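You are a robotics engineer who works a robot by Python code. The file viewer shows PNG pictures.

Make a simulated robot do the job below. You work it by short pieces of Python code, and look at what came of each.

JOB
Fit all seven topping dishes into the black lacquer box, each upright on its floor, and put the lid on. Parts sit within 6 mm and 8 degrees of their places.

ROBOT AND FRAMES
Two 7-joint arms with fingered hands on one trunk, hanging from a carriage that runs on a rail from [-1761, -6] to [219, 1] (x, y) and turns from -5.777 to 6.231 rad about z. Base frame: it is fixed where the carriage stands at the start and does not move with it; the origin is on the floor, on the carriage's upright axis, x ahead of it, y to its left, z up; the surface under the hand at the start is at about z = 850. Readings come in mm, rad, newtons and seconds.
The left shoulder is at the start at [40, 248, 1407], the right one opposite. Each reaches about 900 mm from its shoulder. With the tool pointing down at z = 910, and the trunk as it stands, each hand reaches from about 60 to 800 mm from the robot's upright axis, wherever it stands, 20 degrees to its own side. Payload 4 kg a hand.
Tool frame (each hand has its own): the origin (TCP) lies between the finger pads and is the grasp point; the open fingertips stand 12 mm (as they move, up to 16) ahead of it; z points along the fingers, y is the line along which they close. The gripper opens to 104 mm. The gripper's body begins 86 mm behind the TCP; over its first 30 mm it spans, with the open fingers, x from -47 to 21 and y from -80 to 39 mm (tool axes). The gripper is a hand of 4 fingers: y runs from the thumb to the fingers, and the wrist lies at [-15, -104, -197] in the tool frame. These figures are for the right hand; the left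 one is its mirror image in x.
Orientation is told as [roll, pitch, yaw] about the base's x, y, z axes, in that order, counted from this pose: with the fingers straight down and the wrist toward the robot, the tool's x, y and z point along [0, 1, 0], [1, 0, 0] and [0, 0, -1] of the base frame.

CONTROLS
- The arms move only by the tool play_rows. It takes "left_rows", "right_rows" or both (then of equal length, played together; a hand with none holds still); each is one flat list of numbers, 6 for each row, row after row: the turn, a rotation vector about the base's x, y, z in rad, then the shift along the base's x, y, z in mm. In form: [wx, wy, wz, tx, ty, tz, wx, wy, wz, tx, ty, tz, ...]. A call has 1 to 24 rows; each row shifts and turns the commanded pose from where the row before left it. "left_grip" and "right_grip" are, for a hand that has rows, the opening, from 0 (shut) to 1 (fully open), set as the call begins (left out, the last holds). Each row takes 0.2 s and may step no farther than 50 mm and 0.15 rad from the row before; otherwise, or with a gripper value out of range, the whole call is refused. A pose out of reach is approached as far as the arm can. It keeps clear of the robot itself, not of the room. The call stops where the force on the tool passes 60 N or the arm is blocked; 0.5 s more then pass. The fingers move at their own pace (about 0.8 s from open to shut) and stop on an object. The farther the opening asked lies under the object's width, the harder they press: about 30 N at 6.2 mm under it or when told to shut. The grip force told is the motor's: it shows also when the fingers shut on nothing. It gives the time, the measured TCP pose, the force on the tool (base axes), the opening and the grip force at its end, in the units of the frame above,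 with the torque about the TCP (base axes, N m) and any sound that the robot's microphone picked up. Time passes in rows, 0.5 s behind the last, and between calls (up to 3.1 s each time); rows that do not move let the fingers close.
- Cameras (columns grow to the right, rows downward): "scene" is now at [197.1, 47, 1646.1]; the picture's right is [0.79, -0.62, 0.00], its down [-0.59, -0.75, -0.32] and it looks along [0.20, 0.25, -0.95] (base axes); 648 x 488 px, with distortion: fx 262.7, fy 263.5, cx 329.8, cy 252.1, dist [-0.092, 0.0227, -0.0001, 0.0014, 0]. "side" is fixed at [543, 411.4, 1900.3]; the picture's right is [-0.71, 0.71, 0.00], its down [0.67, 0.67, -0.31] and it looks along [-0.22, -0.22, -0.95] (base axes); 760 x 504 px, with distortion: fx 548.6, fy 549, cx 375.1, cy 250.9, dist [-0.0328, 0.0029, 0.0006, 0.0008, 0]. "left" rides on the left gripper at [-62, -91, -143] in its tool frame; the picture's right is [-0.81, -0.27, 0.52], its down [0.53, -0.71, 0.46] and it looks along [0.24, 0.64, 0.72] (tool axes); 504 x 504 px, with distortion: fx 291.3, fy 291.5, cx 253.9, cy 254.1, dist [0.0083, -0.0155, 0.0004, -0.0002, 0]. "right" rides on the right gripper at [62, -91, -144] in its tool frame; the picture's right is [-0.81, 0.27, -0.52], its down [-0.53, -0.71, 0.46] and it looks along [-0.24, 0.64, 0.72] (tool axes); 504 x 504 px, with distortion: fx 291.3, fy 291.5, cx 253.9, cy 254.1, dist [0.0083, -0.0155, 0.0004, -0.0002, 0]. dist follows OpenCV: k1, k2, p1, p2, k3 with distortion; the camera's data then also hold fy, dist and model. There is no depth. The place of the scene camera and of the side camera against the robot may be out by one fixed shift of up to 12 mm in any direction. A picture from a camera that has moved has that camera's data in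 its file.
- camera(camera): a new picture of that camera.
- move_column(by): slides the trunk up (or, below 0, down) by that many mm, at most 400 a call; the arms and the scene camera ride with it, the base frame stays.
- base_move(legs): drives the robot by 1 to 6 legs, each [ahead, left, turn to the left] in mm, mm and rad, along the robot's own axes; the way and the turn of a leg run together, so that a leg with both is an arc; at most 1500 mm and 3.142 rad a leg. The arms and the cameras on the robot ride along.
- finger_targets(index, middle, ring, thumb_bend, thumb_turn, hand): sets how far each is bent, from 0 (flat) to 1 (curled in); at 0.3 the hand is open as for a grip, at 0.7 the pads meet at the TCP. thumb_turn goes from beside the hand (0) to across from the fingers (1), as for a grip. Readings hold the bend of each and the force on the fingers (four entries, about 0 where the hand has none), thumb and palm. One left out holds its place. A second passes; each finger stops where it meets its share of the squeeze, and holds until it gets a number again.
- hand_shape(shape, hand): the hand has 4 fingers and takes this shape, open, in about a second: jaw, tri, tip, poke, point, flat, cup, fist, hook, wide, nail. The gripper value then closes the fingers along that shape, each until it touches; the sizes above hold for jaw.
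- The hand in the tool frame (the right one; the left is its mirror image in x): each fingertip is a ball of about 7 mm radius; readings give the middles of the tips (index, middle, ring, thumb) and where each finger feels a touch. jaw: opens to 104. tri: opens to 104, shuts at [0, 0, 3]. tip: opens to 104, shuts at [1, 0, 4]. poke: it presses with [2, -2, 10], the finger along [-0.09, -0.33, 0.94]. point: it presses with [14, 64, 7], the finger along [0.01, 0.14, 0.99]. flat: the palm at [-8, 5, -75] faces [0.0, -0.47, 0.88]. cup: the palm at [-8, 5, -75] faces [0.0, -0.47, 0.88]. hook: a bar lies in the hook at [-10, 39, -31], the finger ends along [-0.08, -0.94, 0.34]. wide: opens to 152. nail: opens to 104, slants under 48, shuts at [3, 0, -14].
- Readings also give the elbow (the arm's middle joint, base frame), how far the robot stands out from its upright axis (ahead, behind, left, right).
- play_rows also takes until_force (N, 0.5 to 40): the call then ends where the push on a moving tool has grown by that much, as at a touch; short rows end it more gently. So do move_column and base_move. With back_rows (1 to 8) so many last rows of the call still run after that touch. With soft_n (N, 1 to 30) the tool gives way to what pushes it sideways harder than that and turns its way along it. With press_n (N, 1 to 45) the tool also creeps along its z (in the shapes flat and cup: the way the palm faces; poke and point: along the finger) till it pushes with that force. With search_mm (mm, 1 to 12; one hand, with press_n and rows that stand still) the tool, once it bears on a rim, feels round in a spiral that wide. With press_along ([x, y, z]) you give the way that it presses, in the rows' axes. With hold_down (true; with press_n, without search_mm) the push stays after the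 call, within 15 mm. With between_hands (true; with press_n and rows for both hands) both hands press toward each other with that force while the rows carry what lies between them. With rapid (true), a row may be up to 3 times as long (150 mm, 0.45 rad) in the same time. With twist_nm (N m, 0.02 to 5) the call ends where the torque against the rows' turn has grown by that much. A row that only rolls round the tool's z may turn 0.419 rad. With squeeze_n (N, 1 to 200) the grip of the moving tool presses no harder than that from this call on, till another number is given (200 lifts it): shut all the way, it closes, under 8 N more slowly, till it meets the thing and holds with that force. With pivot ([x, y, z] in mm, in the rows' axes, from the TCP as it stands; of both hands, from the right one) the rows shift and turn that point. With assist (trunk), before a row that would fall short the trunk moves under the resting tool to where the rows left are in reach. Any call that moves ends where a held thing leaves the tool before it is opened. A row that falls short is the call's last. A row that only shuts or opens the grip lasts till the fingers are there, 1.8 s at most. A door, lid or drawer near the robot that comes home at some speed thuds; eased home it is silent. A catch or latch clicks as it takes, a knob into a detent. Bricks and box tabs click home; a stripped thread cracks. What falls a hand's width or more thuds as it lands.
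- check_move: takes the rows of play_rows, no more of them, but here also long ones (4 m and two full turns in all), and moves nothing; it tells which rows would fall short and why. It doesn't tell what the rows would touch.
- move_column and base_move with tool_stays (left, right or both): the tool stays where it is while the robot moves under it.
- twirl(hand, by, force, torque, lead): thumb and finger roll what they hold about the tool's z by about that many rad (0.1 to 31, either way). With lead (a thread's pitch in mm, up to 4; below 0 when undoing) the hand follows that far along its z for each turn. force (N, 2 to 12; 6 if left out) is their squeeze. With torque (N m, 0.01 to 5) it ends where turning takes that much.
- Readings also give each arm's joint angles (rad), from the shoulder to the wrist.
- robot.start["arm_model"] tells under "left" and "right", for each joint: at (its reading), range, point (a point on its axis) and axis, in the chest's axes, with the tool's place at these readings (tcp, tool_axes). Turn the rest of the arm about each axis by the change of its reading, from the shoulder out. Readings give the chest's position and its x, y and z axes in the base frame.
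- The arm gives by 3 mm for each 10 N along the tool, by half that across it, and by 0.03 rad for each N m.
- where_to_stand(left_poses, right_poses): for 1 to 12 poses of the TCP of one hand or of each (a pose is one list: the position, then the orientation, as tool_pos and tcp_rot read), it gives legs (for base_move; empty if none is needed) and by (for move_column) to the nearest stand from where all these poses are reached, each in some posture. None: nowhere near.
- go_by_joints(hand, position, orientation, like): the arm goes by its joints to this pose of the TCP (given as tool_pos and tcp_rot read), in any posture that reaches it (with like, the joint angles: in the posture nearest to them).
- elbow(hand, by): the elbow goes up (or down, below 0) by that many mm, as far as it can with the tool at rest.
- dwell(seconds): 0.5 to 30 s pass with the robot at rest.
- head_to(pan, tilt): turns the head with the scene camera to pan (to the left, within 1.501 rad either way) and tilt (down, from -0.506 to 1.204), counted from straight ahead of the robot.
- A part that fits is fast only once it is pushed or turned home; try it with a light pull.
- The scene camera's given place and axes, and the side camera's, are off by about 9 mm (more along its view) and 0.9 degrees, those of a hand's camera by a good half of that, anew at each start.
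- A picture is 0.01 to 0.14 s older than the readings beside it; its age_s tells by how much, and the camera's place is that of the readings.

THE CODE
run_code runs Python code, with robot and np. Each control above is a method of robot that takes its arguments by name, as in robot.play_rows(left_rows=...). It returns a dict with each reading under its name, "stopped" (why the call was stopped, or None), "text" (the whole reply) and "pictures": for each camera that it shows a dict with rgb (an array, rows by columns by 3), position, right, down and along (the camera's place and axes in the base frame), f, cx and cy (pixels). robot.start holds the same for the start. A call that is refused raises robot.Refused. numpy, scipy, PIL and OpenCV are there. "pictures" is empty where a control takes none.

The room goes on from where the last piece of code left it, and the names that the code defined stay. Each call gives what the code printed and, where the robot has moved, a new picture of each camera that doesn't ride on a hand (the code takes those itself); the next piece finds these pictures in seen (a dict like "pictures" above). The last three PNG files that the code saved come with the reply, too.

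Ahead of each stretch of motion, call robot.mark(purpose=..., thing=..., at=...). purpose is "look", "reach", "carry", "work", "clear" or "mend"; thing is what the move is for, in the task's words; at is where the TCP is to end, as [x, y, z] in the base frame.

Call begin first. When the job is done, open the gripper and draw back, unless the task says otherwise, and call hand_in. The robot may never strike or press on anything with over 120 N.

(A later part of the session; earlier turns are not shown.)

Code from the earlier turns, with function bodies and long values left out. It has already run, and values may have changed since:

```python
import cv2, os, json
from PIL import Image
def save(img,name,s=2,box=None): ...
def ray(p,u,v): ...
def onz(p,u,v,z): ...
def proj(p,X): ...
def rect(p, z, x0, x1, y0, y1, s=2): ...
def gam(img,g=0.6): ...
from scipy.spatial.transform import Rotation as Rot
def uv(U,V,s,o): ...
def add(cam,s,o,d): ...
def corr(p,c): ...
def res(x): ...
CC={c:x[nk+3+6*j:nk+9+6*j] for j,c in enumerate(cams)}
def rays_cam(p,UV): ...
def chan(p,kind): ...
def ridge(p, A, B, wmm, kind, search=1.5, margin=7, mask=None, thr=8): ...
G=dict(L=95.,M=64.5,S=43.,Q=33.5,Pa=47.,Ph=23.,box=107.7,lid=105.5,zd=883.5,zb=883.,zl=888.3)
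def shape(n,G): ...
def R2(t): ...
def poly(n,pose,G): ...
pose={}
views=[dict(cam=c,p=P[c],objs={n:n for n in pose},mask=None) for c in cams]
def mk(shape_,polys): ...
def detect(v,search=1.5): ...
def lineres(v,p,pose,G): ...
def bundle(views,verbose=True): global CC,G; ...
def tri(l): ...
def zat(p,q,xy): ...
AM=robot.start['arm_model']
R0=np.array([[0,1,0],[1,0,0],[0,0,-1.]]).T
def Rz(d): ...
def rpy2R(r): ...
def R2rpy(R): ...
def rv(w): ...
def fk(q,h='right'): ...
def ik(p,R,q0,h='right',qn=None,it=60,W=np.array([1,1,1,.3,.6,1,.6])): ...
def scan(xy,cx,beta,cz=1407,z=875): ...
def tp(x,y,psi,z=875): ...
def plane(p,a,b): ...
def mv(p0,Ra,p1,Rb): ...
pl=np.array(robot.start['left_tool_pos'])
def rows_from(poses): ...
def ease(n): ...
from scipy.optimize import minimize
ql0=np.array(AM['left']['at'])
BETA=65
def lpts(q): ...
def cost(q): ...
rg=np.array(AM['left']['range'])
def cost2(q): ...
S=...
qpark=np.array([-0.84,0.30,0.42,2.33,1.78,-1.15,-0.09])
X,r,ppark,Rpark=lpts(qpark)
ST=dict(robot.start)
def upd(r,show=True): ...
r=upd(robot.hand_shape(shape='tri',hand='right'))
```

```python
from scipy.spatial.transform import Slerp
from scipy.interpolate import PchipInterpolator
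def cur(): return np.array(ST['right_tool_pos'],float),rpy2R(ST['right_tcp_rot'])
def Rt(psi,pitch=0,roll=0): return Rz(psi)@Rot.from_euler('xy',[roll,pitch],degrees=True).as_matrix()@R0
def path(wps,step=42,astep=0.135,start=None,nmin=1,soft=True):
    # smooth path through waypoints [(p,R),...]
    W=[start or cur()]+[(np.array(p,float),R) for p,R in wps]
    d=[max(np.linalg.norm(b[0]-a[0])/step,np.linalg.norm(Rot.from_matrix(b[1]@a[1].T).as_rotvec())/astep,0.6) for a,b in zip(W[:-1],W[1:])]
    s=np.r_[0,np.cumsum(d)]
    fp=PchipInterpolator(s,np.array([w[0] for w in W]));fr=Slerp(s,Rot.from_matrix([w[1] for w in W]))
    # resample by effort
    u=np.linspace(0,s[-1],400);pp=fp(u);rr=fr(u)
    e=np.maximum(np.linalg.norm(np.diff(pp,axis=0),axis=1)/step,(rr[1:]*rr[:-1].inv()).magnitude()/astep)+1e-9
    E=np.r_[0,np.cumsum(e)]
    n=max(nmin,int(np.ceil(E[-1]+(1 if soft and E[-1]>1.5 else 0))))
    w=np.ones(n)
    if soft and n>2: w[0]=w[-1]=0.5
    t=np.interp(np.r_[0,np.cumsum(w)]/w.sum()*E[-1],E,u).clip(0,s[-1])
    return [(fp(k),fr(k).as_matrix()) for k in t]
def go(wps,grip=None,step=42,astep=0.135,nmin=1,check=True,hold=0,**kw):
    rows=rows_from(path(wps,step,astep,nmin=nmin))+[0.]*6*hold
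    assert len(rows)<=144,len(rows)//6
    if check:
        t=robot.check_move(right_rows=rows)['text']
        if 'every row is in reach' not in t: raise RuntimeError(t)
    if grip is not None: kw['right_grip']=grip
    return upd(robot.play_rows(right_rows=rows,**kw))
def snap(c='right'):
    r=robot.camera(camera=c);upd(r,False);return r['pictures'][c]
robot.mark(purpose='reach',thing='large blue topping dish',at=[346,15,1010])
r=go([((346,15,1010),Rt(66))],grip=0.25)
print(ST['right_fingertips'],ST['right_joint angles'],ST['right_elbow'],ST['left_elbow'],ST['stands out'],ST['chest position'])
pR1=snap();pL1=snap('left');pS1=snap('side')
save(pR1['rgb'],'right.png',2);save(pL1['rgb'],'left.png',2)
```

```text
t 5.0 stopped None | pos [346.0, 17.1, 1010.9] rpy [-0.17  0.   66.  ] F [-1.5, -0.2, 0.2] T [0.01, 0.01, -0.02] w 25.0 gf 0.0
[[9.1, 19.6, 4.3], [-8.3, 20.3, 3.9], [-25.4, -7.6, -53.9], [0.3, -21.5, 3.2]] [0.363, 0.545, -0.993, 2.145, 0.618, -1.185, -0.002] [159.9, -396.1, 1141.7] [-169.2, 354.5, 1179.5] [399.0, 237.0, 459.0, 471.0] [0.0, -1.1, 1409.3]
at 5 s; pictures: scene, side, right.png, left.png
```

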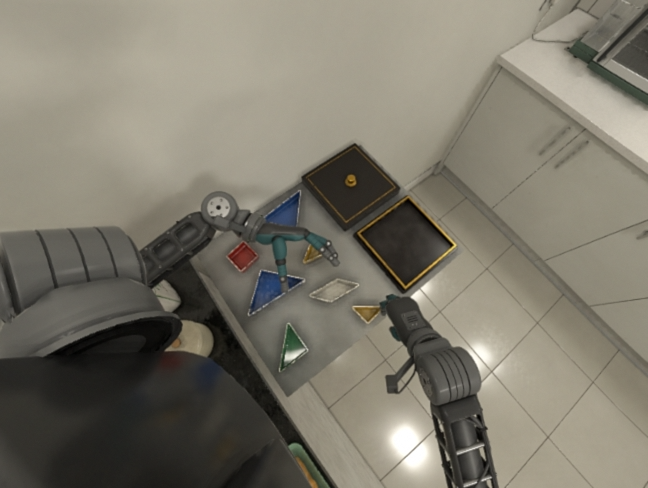

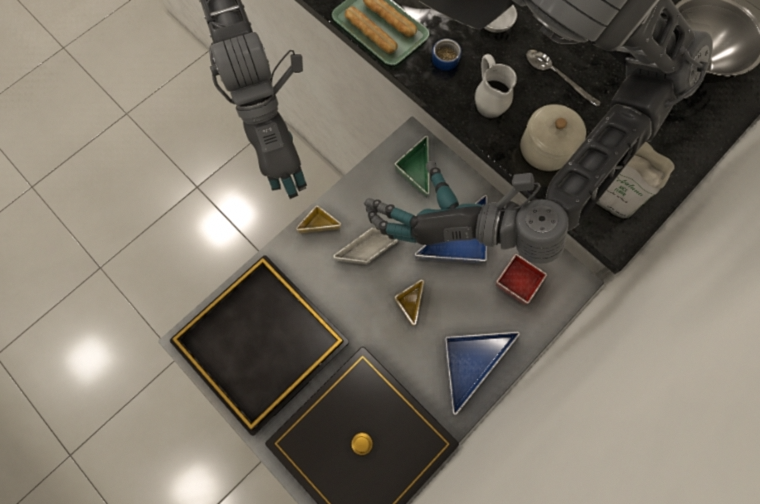

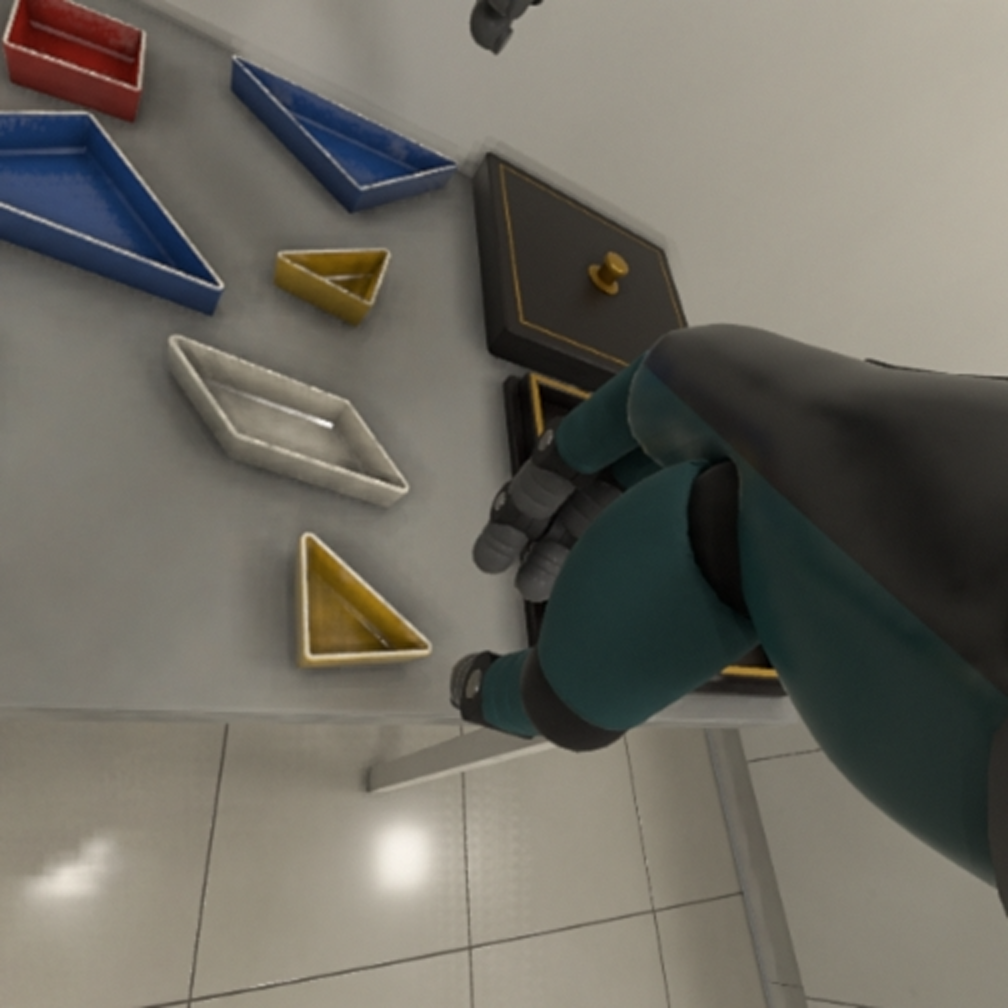

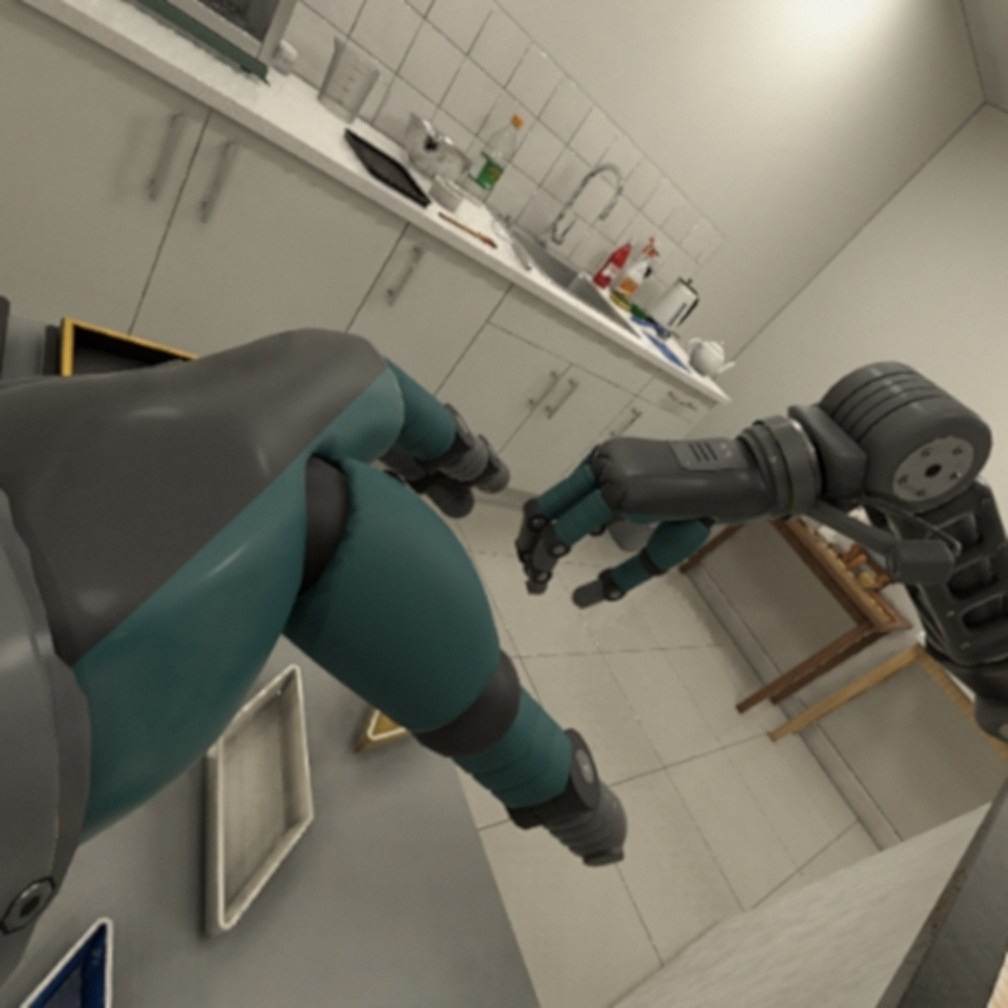

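```python
HM=mk((504,504),[[(232,280),(240,240),(315,165),(350,155),(504,175),(504,504),(490,450),(420,415),(375,335),(300,380),(260,375),(220,360),(222,322),(262,318),(255,295)]])
HML=mk((504,504),[[(0,170),(165,155),(200,170),(260,225),(240,265),(255,320),(320,400),(315,440),(280,440),(200,380),(145,330),(100,390),(40,430),(0,504)]])
allobj={n:n for n in pose}
views+=[dict(cam='right',p=pR1,objs=dict(allobj),mask=HM),dict(cam='left',p=pL1,objs={k:k for k in ('PG','LB')},mask=HML),
        dict(cam='side',p=pS1,objs={k:k for k in ('LA','S1','S2','Q','box','lid')},mask=None)]
def overlay(v,name,s=2,box=None,extra=None):
    p=corr(v['p'],CC[v['cam']]);im=cv2.resize(gam(p['rgb'],0.8),None,fx=s,fy=s,interpolation=cv2.INTER_CUBIC)
    def ln(A,B,col):
        X=np.linspace(A,B,20);X=X[((X-p['position'])@p['along'])>0.55*np.linalg.norm(X-p['position'],axis=1)]
        if len(X)>1: cv2.polylines(im,[((proj(p,X)+.5)*s*16-8).astype(np.int32)],False,col,1,cv2.LINE_AA,4)
    for k,n in v['objs'].items():
        Q=poly(n,pose[k],G)
        for i in range(len(Q)): ln(Q[i],Q[(i+1)%len(Q)],(255,0,0))
    for Q,col in (extra or []):
        for i in range(len(Q)): ln(Q[i],Q[(i+1)%len(Q)],col)
    if box: im=im[box[1]*s:box[3]*s,box[0]*s:box[2]*s]
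    Image.fromarray(im).save(name)
for s_ in (4,2,1.2):
    for v in views[4:]: detect(v,s_)
    bundle(views,s_<1.5)
def inset(Q,d):
    n=len(Q);L=[]
    c=Q[:,:2].mean(0)
    for i in range(n):
        t=Q[(i+1)%n,:2]-Q[i,:2];nn=np.array([-t[1],t[0]])/np.linalg.norm(t)
        if nn@(c-Q[i,:2])<0: nn=-nn
        L.append((nn,nn@Q[i,:2]+d))
    return np.array([[*np.linalg.solve([L[i-1][0],L[i][0]],[L[i-1][1],L[i][1]]),Q[i,2]] for i in range(n)])
ex=[(inset(poly(n,pose[n],G),-1.5)-[0,0,26],(0,255,0)) for n in ('S2','PG','S1','LB','Q','LA')]
overlay(views[4],'a.png',6,(70,110,230,345),ex)
overlay(views[4],'b.png',6,(0,0,240,170),ex)
save(gam(pL1['rgb'],0.7),'c.png',9,(245,205,375,320))
```

```text
{'L': np.float64(99.77), 'M': np.float64(69.24), 'S': np.float64(47.3), 'Q': np.float64(34.97), 'Pa': np.float64(49.45), 'Ph': np.float64(24.11), 'box': np.float64(109.45), 'lid': np.float64(106.85), 'zd': np.float64(874.64), 'zb': np.float64(876.22), 'zl': np.float64(880.98)} sd z 0.96
LA [322.31 498.73 -85.58] [0.54 1.17 0.1 ]
LB [158.67 252.24  86.11] [0.72 0.66 0.14]
M [ 95.61 129.64 -45.22] [0.84 0.56 0.29]
PG [303.86 169.81  -6.98] [0.48 0.55 0.17]
Q [142.66 424.09   9.13] [0.83 1.01 0.27]
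S1 [316.68 318.4  -56.41] [0.47 0.8  0.23]
S2 [ 350.63   73.66 -128.26] [0.29 0.37 0.18]
box [583.14 157.22   0.12] [0.38 0.55 0.07]
lid [571.15 424.96   0.42] [0.46 1.03 0.08]
scene [ -6.26 -10.25  17.18  13.46   0.81 -15.81] [1.73 1.87 0.94 2.23 2.01 0.93]
side [14.23  6.4   5.81 -2.13 -3.43 -7.42] [1.91 2.24 1.42 2.11 1.82 0.89]
left [-3.66  3.56  2.9   2.73 -1.08 -2.75] [0.82 0.74 0.36 1.23 1.25 0.74]
right [ 2.12  2.61  6.16 -7.85 -0.77  3.56] [0.54 0.53 0.5  0.94 0.83 0.71]
[('scene', 0.07), ('side', 0.05), ('left', 0.05), ('right', 0.08), ('right', 0.08), ('left', 0.07), ('side', 0.05)]
at 5 s; pictures: a.png, b.png, c.png
```

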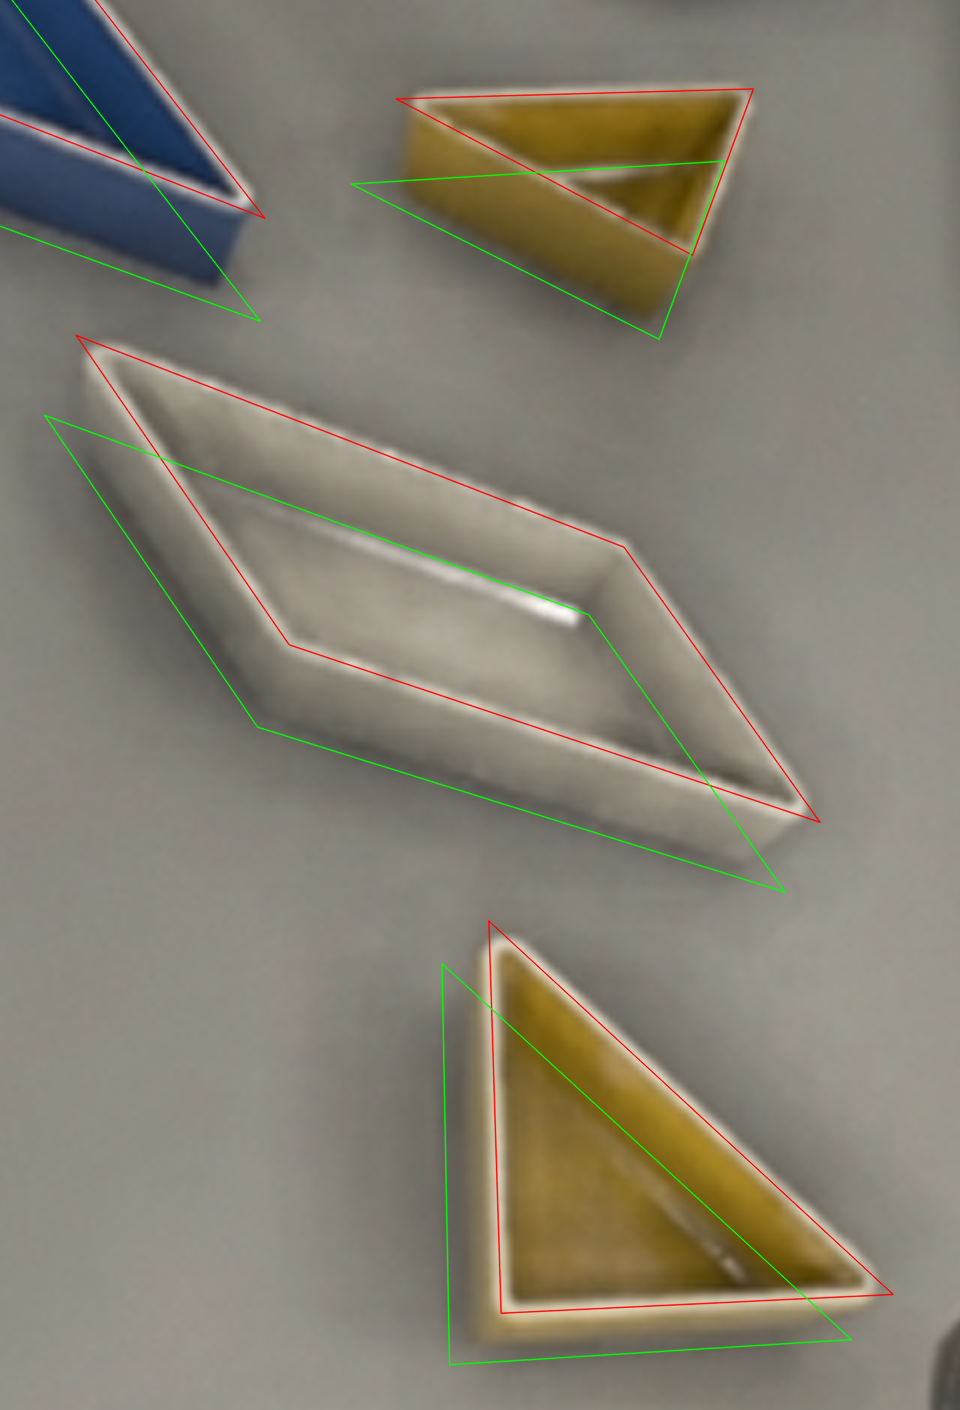

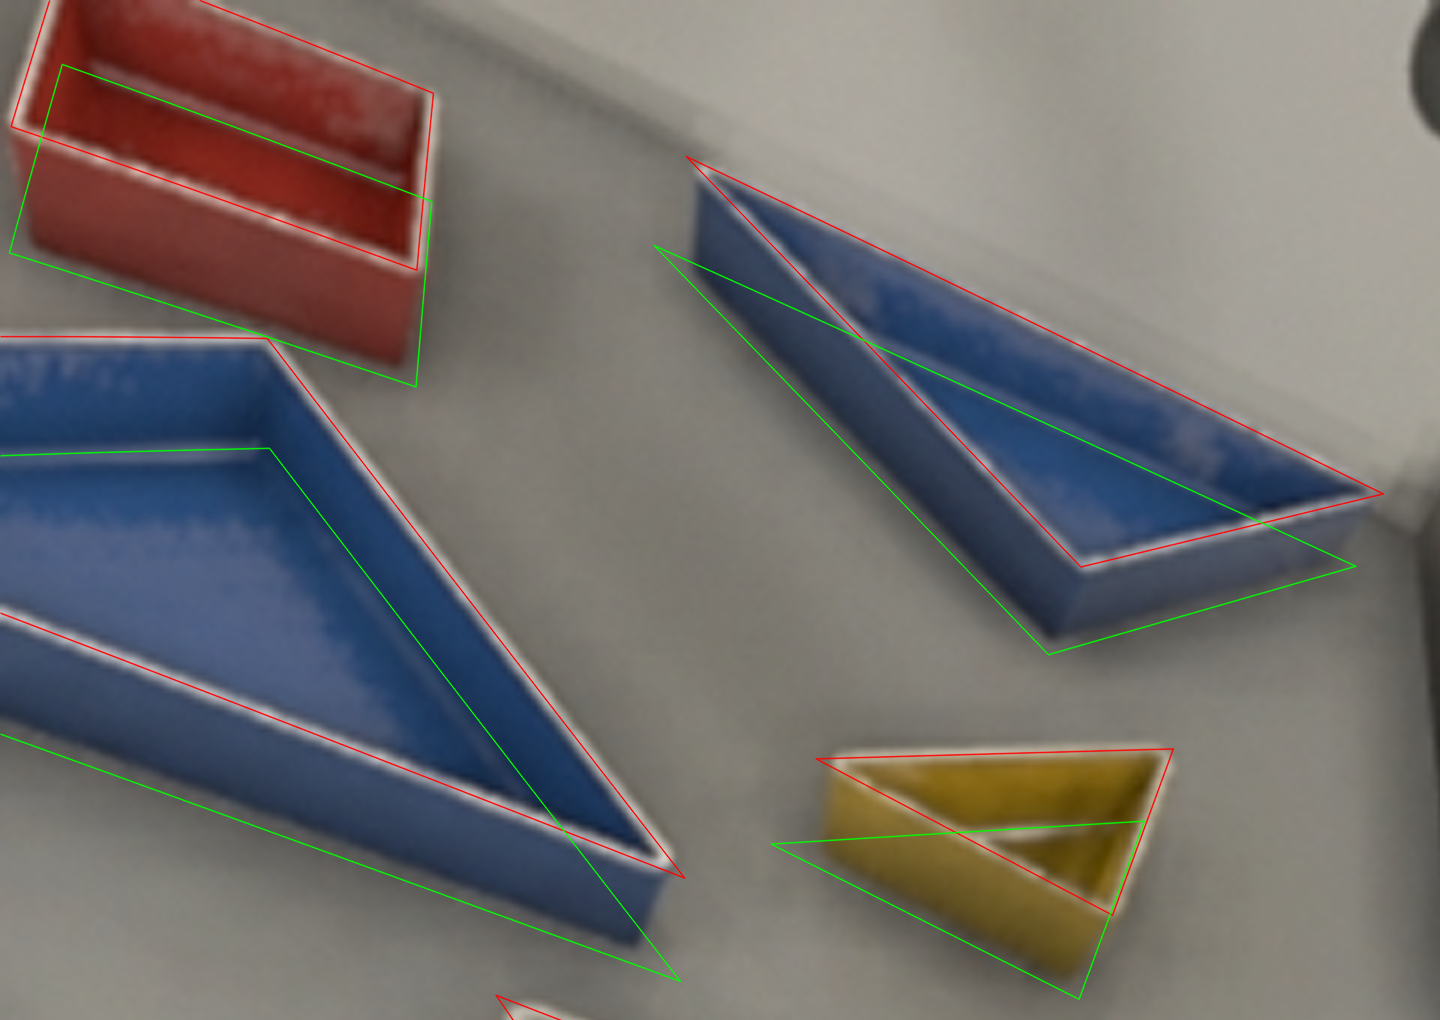

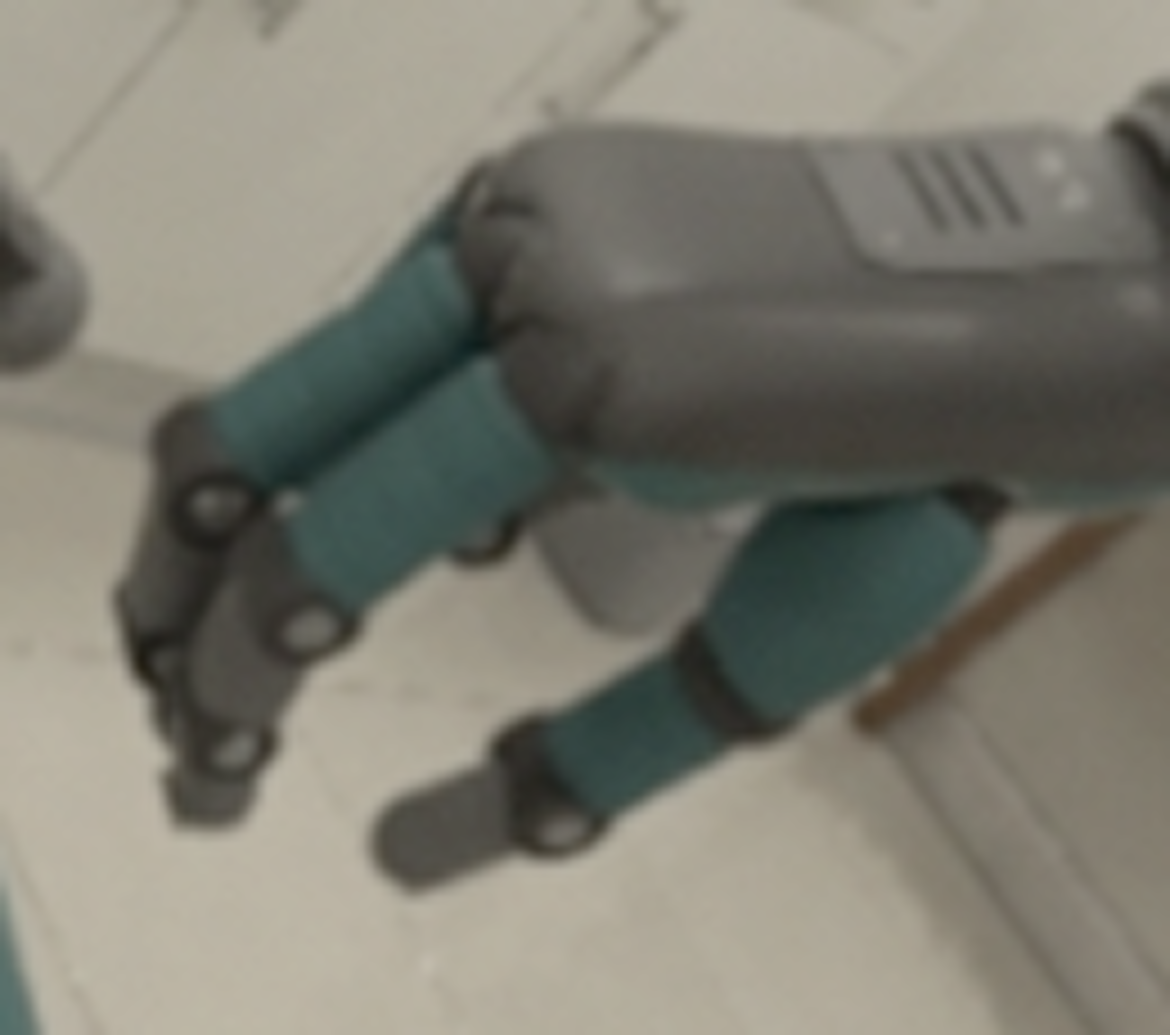

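```python
pc=corr(pL1,CC['left']);p0,Rr=cur()
def ontool(pc,q,x):
    d=Rr.T@ray(pc,*q);o=Rr.T@(pc['position']-p0);return o+d*(x-o[0])/d[0]
for n,q,x in [('idx PIP',(310,630),18),('idx DIP',(238,748),17),('idx tip',(208,790),9),('idx MCP',(550,380),12),('th IP',(560,828),9),('th tip',(415,845),0),('th MCP',(725,690),0),('th IP c',(545,785),0)]:
    print(n,ontool(pc,uv(*q,9,(245,205)),x))
print(proj(pc,[p0+Rr@t for t in ST['right_fingertips']]).round(1), (proj(pc,[p0+Rr@t for t in ST['right_fingertips']])-[245,205]+.5)*9)
pc=corr(pR1,CC['right'])
print(proj(pc,[p0+Rr@t for t in ST['right_fingertips']]).round(1)*2)
for n,q,x in [('idx PIP',(545,442),18),('idx DIP',(500,502),17),('idx tip',(492,553),9),('th IP',(472,685),9)]:
    print(n,ontool(pc,uv(*q,2,(0,0)),x))
# taper from S2's and LB's lower edges
for n,i,q,s_,o in [('S2',None,(472,1150),6,(70,110)),('S2',None,(650,1337),6,(70,110)),('LB',None,(300,822),6,(0,0)),('Q',None,(220,305),6,(0,0))]:
    for z in (849,851):
        X=onz(pc,*uv(*q,s_,o),z);Q=poly(n,pose[n],G);c=Q.mean(0)[:2];ds=[]
        for i in range(len(Q)):
            t=Q[(i+1)%len(Q),:2]-Q[i,:2];nn=np.array([-t[1],t[0]])/np.linalg.norm(t);nn*=np.sign(nn@(c-Q[i,:2]));ds.append(nn@(X[:2]-Q[i,:2]))
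        print(n,z,'inset from rim centre',round(min(ds),1))
print([(l[0],l[2],round(l[5],1)) for l in views[4]['L']])
save(gam(pR1['rgb'],0.6),'a.png',6,(200,190,380,390))
```

```text
idx PIP [ 18.    31.94 -32.81]
idx DIP [17.   25.67 -9.49]
idx tip [ 9.   18.29  5.36]
idx MCP [ 12.    29.03 -79.17]
th IP [  9.   -31.67 -16.38]
th tip [  0.   -23.08   4.62]
th MCP [  0.   -40.86 -45.52]
th IP c [  0.   -31.45 -16.1 ]
[[267.4 291.5]
 [265.8 281.8]
 [307.1 254.6]
 [290.5 297.6]] [[205.98 783.24]
 [191.36 696.11]
 [563.1  450.84]
 [414.12 837.77]]
[[494.8 546.2]
 [539.4 571.4]
 [708.2 610.8]
 [480.  673.8]]
idx PIP [ 18.    35.53 -29.86]
idx DIP [17.   26.03 -7.72]
idx tip [ 9.   17.67  5.51]
th IP [  9.   -33.73 -15.22]
S2 849 inset from rim centre 2.9
S2 851 inset from rim centre 2.4
S2 849 inset from rim centre 1.0
S2 851 inset from rim centre 0.5
LB 849 inset from rim centre 3.1
LB 851 inset from rim centre 1.1
Q 849 inset from rim centre 3.4
Q 851 inset from rim centre 0.4
[('LA', 0, np.float64(6.2)), ('LA', 1, np.float64(5.1)), ('LA', 2, np.float64(3.7)), ('LB', 0, np.float64(3.4)), ('LB', 1, np.float64(3.0)), ('LB', 2, np.float64(3.1)), ('PG', 0, np.float64(3.3)), ('PG', 1, np.float64(2.9)), ('PG', 2, np.float64(3.0)), ('PG', 3, np.float64(2.9)), ('Q', 0, np.float64(5.0)), ('Q', 2, np.float64(4.8)), ('Q', 3, np.float64(2.6)), ('S1', 0, np.float64(3.5)), ('S1', 1, np.float64(4.3)), ('S1', 2, np.float64(2.9)), ('S2', 0, np.float64(2.5)), ('S2', 1, np.float64(2.3)), ('S2', 2, np.float64(2.6)), ('box', 0, np.float64(8.7)), ('box', 1, np.float64(6.1)), ('lid', 0, np.float64(7.2)), ('lid', 1, np.float64(4.4)), ('lid', 2, np.float64(5.1)), ('lid', 3, np.float64(6.4))]
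at 5 s; pictures: a.png
```

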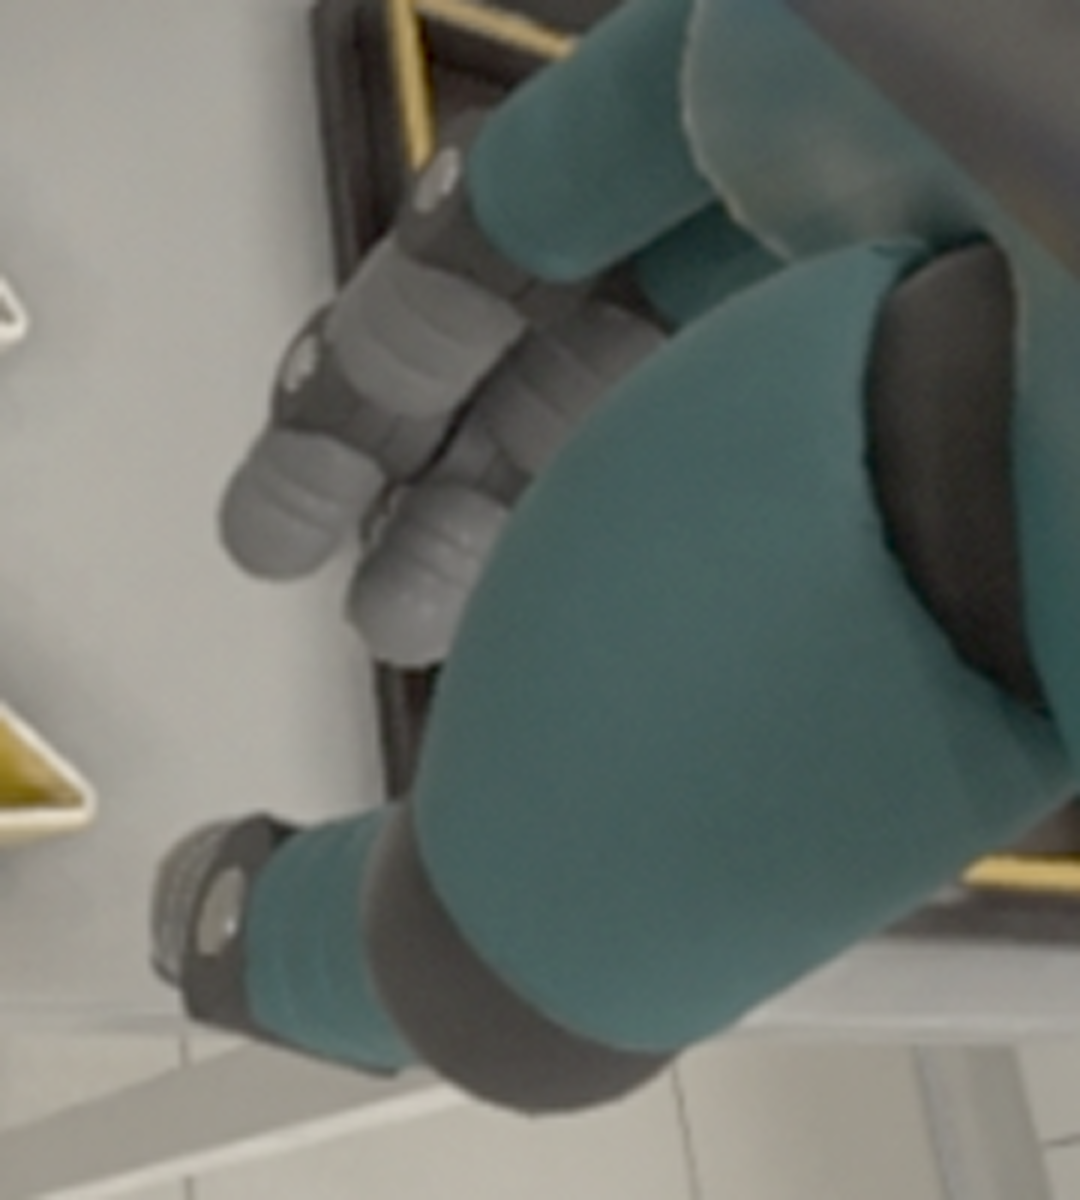

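```python
robot.mark(purpose='reach',thing='large blue topping dish',at=[131,321,1010])
r=upd(robot.base_move(legs=[[0,0,1.134]]))
print(r['text'])
pR2=snap();pL2=snap('left');pS2=snap('side')
save(pR2['rgb'],'right.png',2);save(pL2['rgb'],'left.png',2)
```

```text
t 8.2 stopped None | pos [123.5, 322.7, 1011.2] rpy [ -0.23   0.06 132.24] F [0.6, -0.3, 0.2] T [-0.03, -0.01, -0.03] w 25.0 gf 0.1
time_s: 8.2
left_tool_pos: [-75.9, 309.6, 1104.6]
left_tcp_rot: [-1.231, -0.01, 0.998]
left_ft_force: [0.4, -0.3, 0.0]
left_wrist_torque: [0.0, 0.01, 0.0]
left_gripper_width: 103.6
left_finger_force: 0.0
left_shape: jaw
left_bend: [0.3, 0.3, 0.3, 0.3, 0.97]
left_finger forces: [0.0, 0.0, 0.1, 0.0, 0.0, 0.1]
left_fingertips: [[-5.8, 57.4, 2.6], [11.2, 58.3, 3.9], [28.8, 59.5, -0.2], [0.1, -59.1, 1.8]]
left_joint angles: [-0.84, 0.3, 0.419, 2.327, 1.782, -1.15, -0.093]
left_elbow: [-393.4, -10.7, 1181.3]
right_tool_pos: [123.5, 322.7, 1011.2]
right_tcp_rot: [-0.004, 0.001, 2.308]
right_ft_force: [0.6, -0.3, 0.2]
right_wrist_torque: [-0.03, -0.01, -0.03]
right_gripper_width: 25.0
right_finger_force: 0.1
right_shape: tri
right_bend: [0.6, 0.6, 0.95, 0.61, 1.0]
right_finger forces: [0.1, 0.1, 0.1, 0.0, 0.1, 0.0]
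right_fingertips: [[9.1, 19.6, 4.3], [-8.3, 20.3, 3.9], [-25.4, -7.6, -53.9], [0.3, -21.5, 3.2]]
right_joint angles: [0.363, 0.543, -0.993, 2.145, 0.616, -1.187, 0.0]
right_elbow: [425.8, -15.6, 1143.7]
trunk travel left (down, up): [-530.0, 233.0]
robot x, y, heading: [1.2, -0.3, 1.154]
stands out: [400.0, 237.0, 459.0, 471.0]
chest position: [0.0, -1.1, 1409.3]
chest axes: [[0.4022, 0.9156, 0.0], [-0.9156, 0.4022, 0.0001], [0.0001, 0.0, 1.0]]
head pan, tilt: [0.902, 1.25]
at 8 s; pictures: scene, side, right.png, left.png
```

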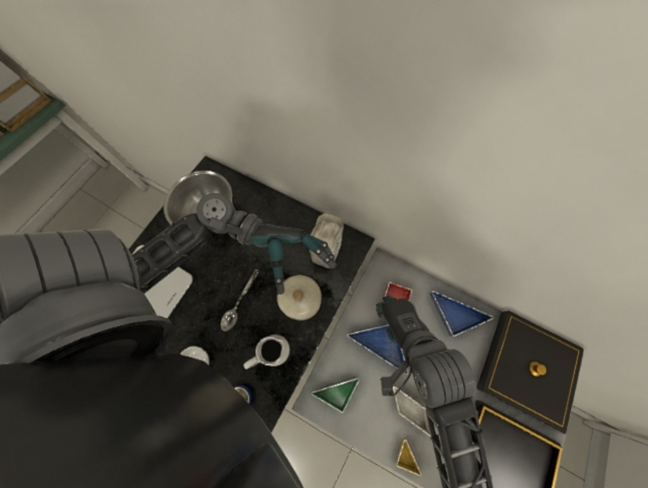

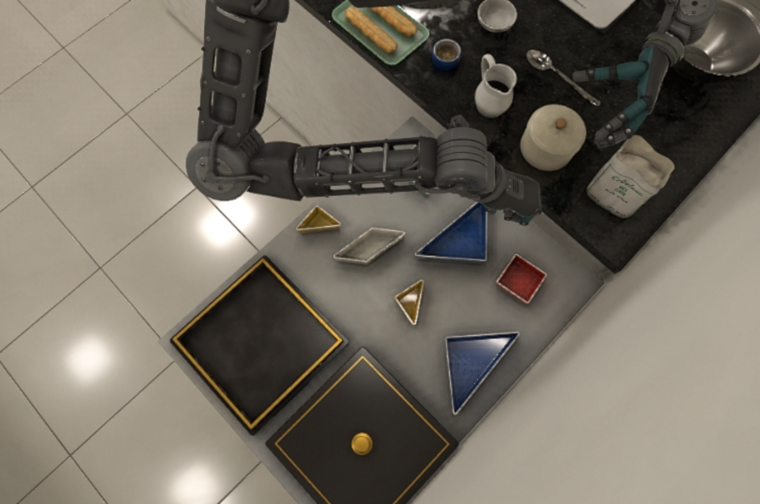

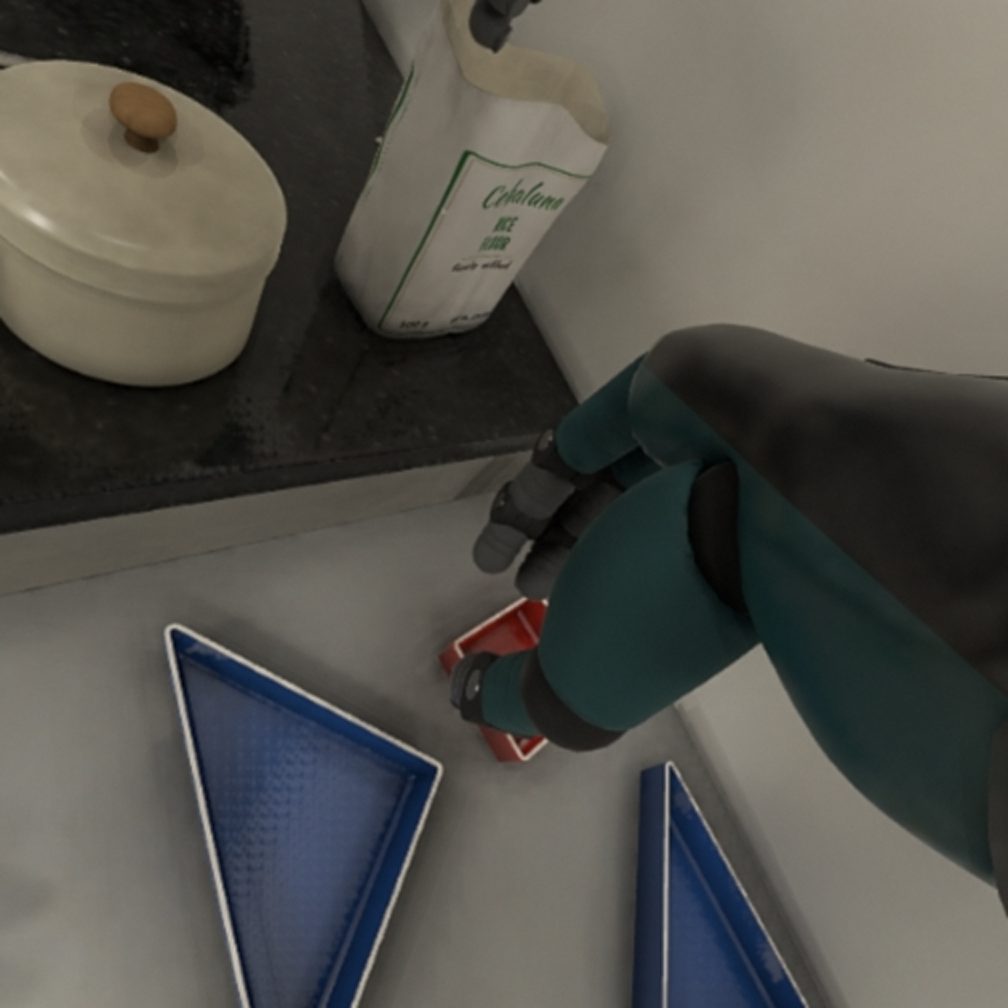

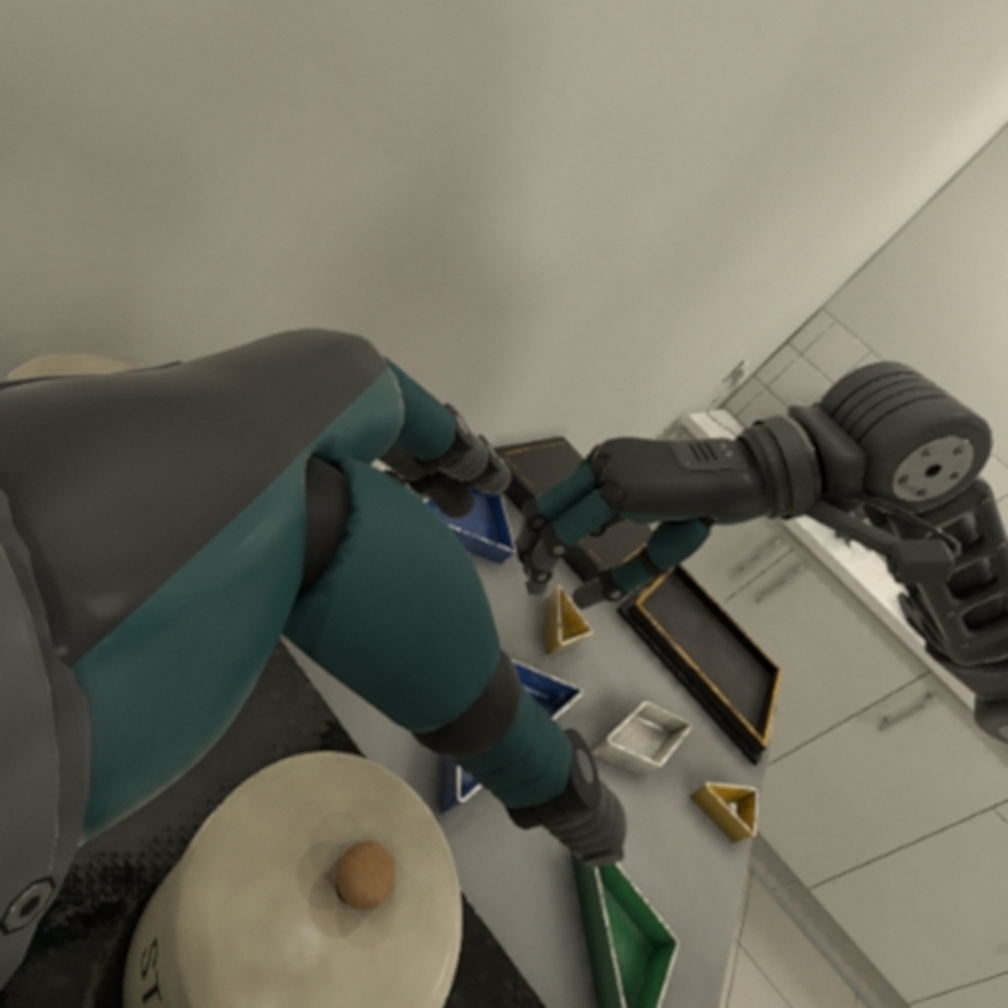

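```python
views+=[dict(cam='right',p=pR2,objs={k:k for k in ('LB','LA','Q')},mask=HM),
        dict(cam='left',p=pL2,objs={k:k for k in ('M','S2','PG','S1','box')},mask=HML|mk((504,504),[[(255,220),(504,180),(504,300),(340,285),(310,310),(255,300)]]))]
overlay(views[7],'a.png',2)
for s_ in (4,2,1.2):
    for v in views[7:]: detect(v,s_)
    bundle(views,s_<1.5)
for v in views:
    rr=lineres(v,corr(v['p'],CC[v['cam']]),pose,G)
    if v['cam']=='right': print([(l[0],l[2],round(float(np.median(e)),2)) for l,e in zip(v['L'],rr)])
overlay(views[7],'b.png',2)
p0,Rr=cur()
print(Rr.T@(pR2['position']-p0),Rr.T@pR2['along'])
```

```text
{'L': np.float64(99.32), 'M': np.float64(69.05), 'S': np.float64(47.22), 'Q': np.float64(34.8), 'Pa': np.float64(49.31), 'Ph': np.float64(24.07), 'box': np.float64(109.25), 'lid': np.float64(106.63), 'zd': np.float64(877.03), 'zb': np.float64(877.98), 'zl': np.float64(882.68)} sd z 0.32
LA [323.01 497.87 -85.52] [0.19 0.24 0.09]
LB [159.73 252.49  86.17] [0.14 0.13 0.08]
M [ 97.3  130.14 -45.04] [0.25 0.27 0.25]
PG [304.35 170.46  -7.01] [0.2  0.15 0.16]
Q [143.95 423.67   9.14] [0.18 0.24 0.25]
S1 [317.36 318.32 -56.34] [0.2  0.18 0.22]
S2 [ 351.26   74.02 -128.33] [0.16 0.14 0.19]
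box [583.52 157.41   0.2 ] [0.24 0.16 0.07]
lid [571.32 424.66   0.44] [0.28 0.22 0.07]
scene [ -6.03 -12.16  17.35  12.51   1.13 -15.89] [1.61 1.83 0.63 2.21 1.92 0.75]
side [15.29  6.33  5.97 -2.17 -4.86 -7.36] [1.78 2.08 0.53 1.96 1.64 0.54]
left [-3.34  2.4   3.    2.71 -2.21 -2.85] [0.46 0.32 0.23 0.58 0.89 0.6 ]
right [ 3.88  0.6   5.66 -9.63 -1.98  3.99] [0.28 0.29 0.28 0.56 0.58 0.36]
[('scene', 0.07), ('side', 0.06), ('left', 0.07), ('right', 0.25), ('right', 0.12), ('left', 0.16), ('side', 0.06), ('right', 0.1), ('left', 0.15)]
[('S2', 0, -0.27), ('S2', 2, 0.29), ('box', 0, -0.13), ('box', 1, -0.19), ('box', 2, 0.29), ('box', 3, 0.22), ('lid', 2, 0.04), ('lid', 3, 0.74)]
[('LA', 0, 0.05), ('LA', 1, 0.07), ('LA', 2, 0.03), ('LB', 0, -0.05), ('LB', 1, 0.11), ('LB', 2, 0.11), ('PG', 0, 0.27), ('PG', 1, -0.1), ('PG', 2, -0.11), ('PG', 3, 0.18), ('Q', 0, -0.02), ('Q', 2, 0.06), ('Q', 3, -0.04), ('S1', 0, 0.15), ('S1', 1, 0.03), ('S1', 2, -0.15), ('S2', 0, 0.13), ('S2', 1, 0.17), ('S2', 2, -0.35), ('box', 0, 0.15), ('box', 1, 0.03), ('lid', 0, -0.17), ('lid', 1, 0.09), ('lid', 2, -0.17), ('lid', 3, -0.23)]
[('LB', 0, 0.16), ('LB', 1, 0.02), ('LB', 2, -0.06), ('LA', 0, -0.27), ('LA', 1, 0.0), ('Q', 1, -0.06)]
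[  61.76  -91.99 -142.76] [-0.24  0.64  0.72]
at 8 s; pictures: a.png, b.png
```

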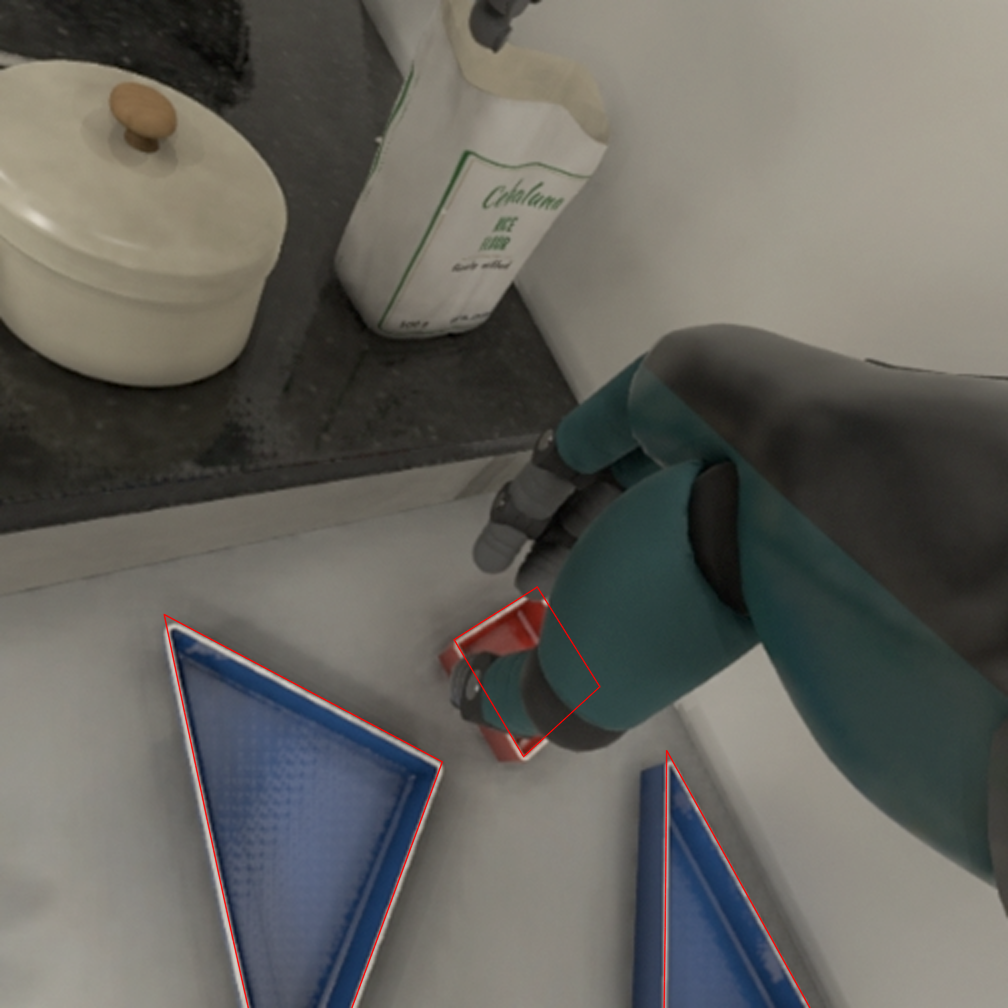

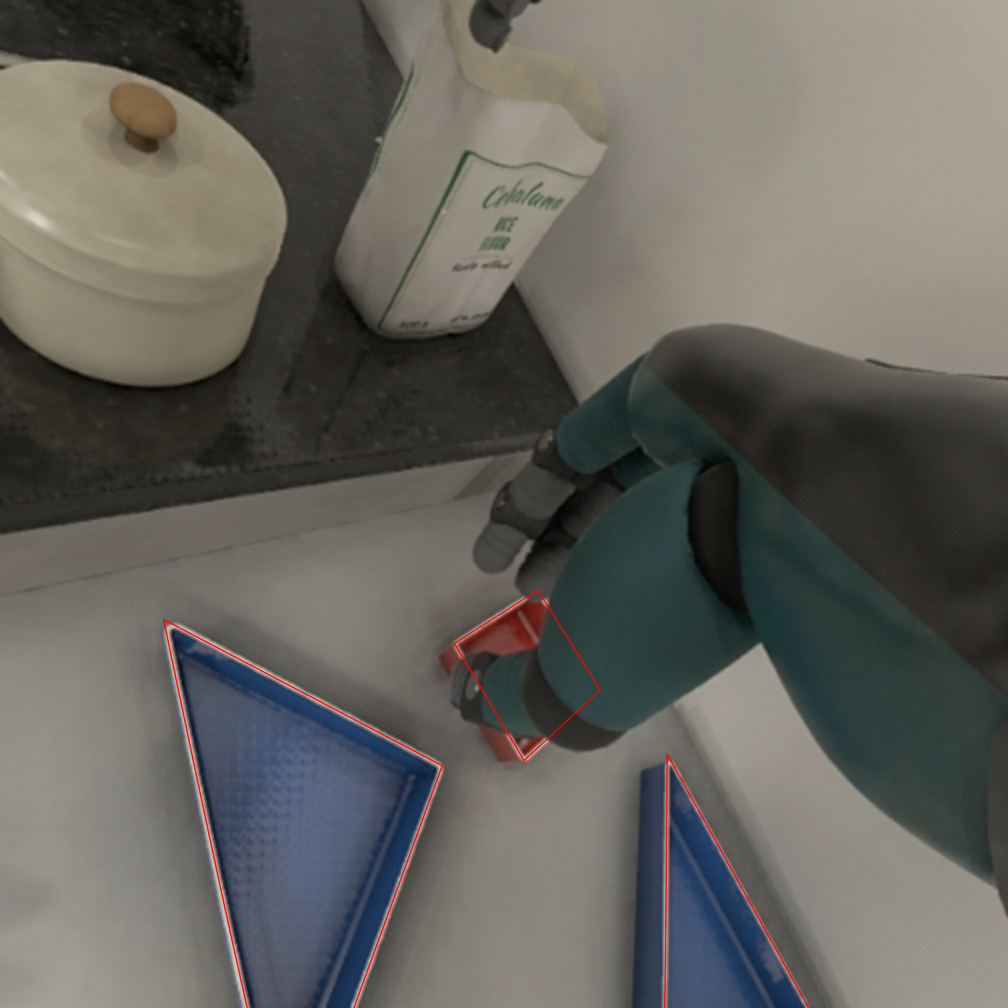

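```python
def U(a): return np.array([np.cos(np.radians(a)),np.sin(np.radians(a))])
def snap(c='right'):
    r=robot.camera(camera=c);upd(r,False);p=r['pictures'][c];p['tool']=cur();return p
def grasp_pose(po,loc,nrm,thumb_in=True,pitch=10,depth=11,zr=None):
    # loc: point on the rim centre line (dish frame), nrm: outward normal of that wall (deg, dish frame)
    zr=G['zd'] if zr is None else zr
    xy=po[:2]+R2(np.radians(po[2]))@np.array(loc)-U(po[2]+nrm)*depth*0.105
    R=Rt(po[2]+nrm+(0 if thumb_in else 180),pitch if thumb_in else -pitch)
    return np.r_[xy,zr-depth]-R@np.array([0,-0.4,3.7]),R
a=G['L']
gLB=dict(loc=(a*2/3,a/3),nrm=45,thumb_in=True,pitch=11,depth=10.5)
pg,Rg=grasp_pose(pose['LB'],**gLB);print(pg)
robot.mark(purpose='reach',thing='large blue topping dish',at=pg.round(0).tolist())
r=go([(pg+[0,0,30],Rg)],grip=0.2)
pR3=snap();print(pR3['tool'][1].T@(pR3['position']-pR3['tool'][0]),ST['right_fingertips'],ST['right_joint angles'],ST['right_elbow'],ST['chest position'],ST['left_tool_pos'])
views.append(dict(cam='right',p=pR3,objs={k:k for k in ('LB','LA','Q')},mask=HM))
overlay(views[-1],'a.png',2)
```

```text
[131.12 320.77 870.09]
t 9.7 stopped None | pos [131.2, 320.9, 898.3] rpy [  0.06  11.17 131.15] F [0.9, 1.1, -0.2] T [0.02, 0.02, -0.01] w 18.7 gf 0.0
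[  62.36  -91.24 -146.23] [[8.9, 17.3, 3.8], [-8.1, 17.1, 3.0], [-25.5, -7.5, -55.8], [-1.4, -18.6, 3.2]] [0.354, 0.442, -1.094, 1.843, 0.532, -1.159, -0.04] [395.9, -0.6, 1127.4] [0.1, -1.0, 1409.3] [-75.5, 309.7, 1104.5]
at 10 s; pictures: scene, side, a.png
```

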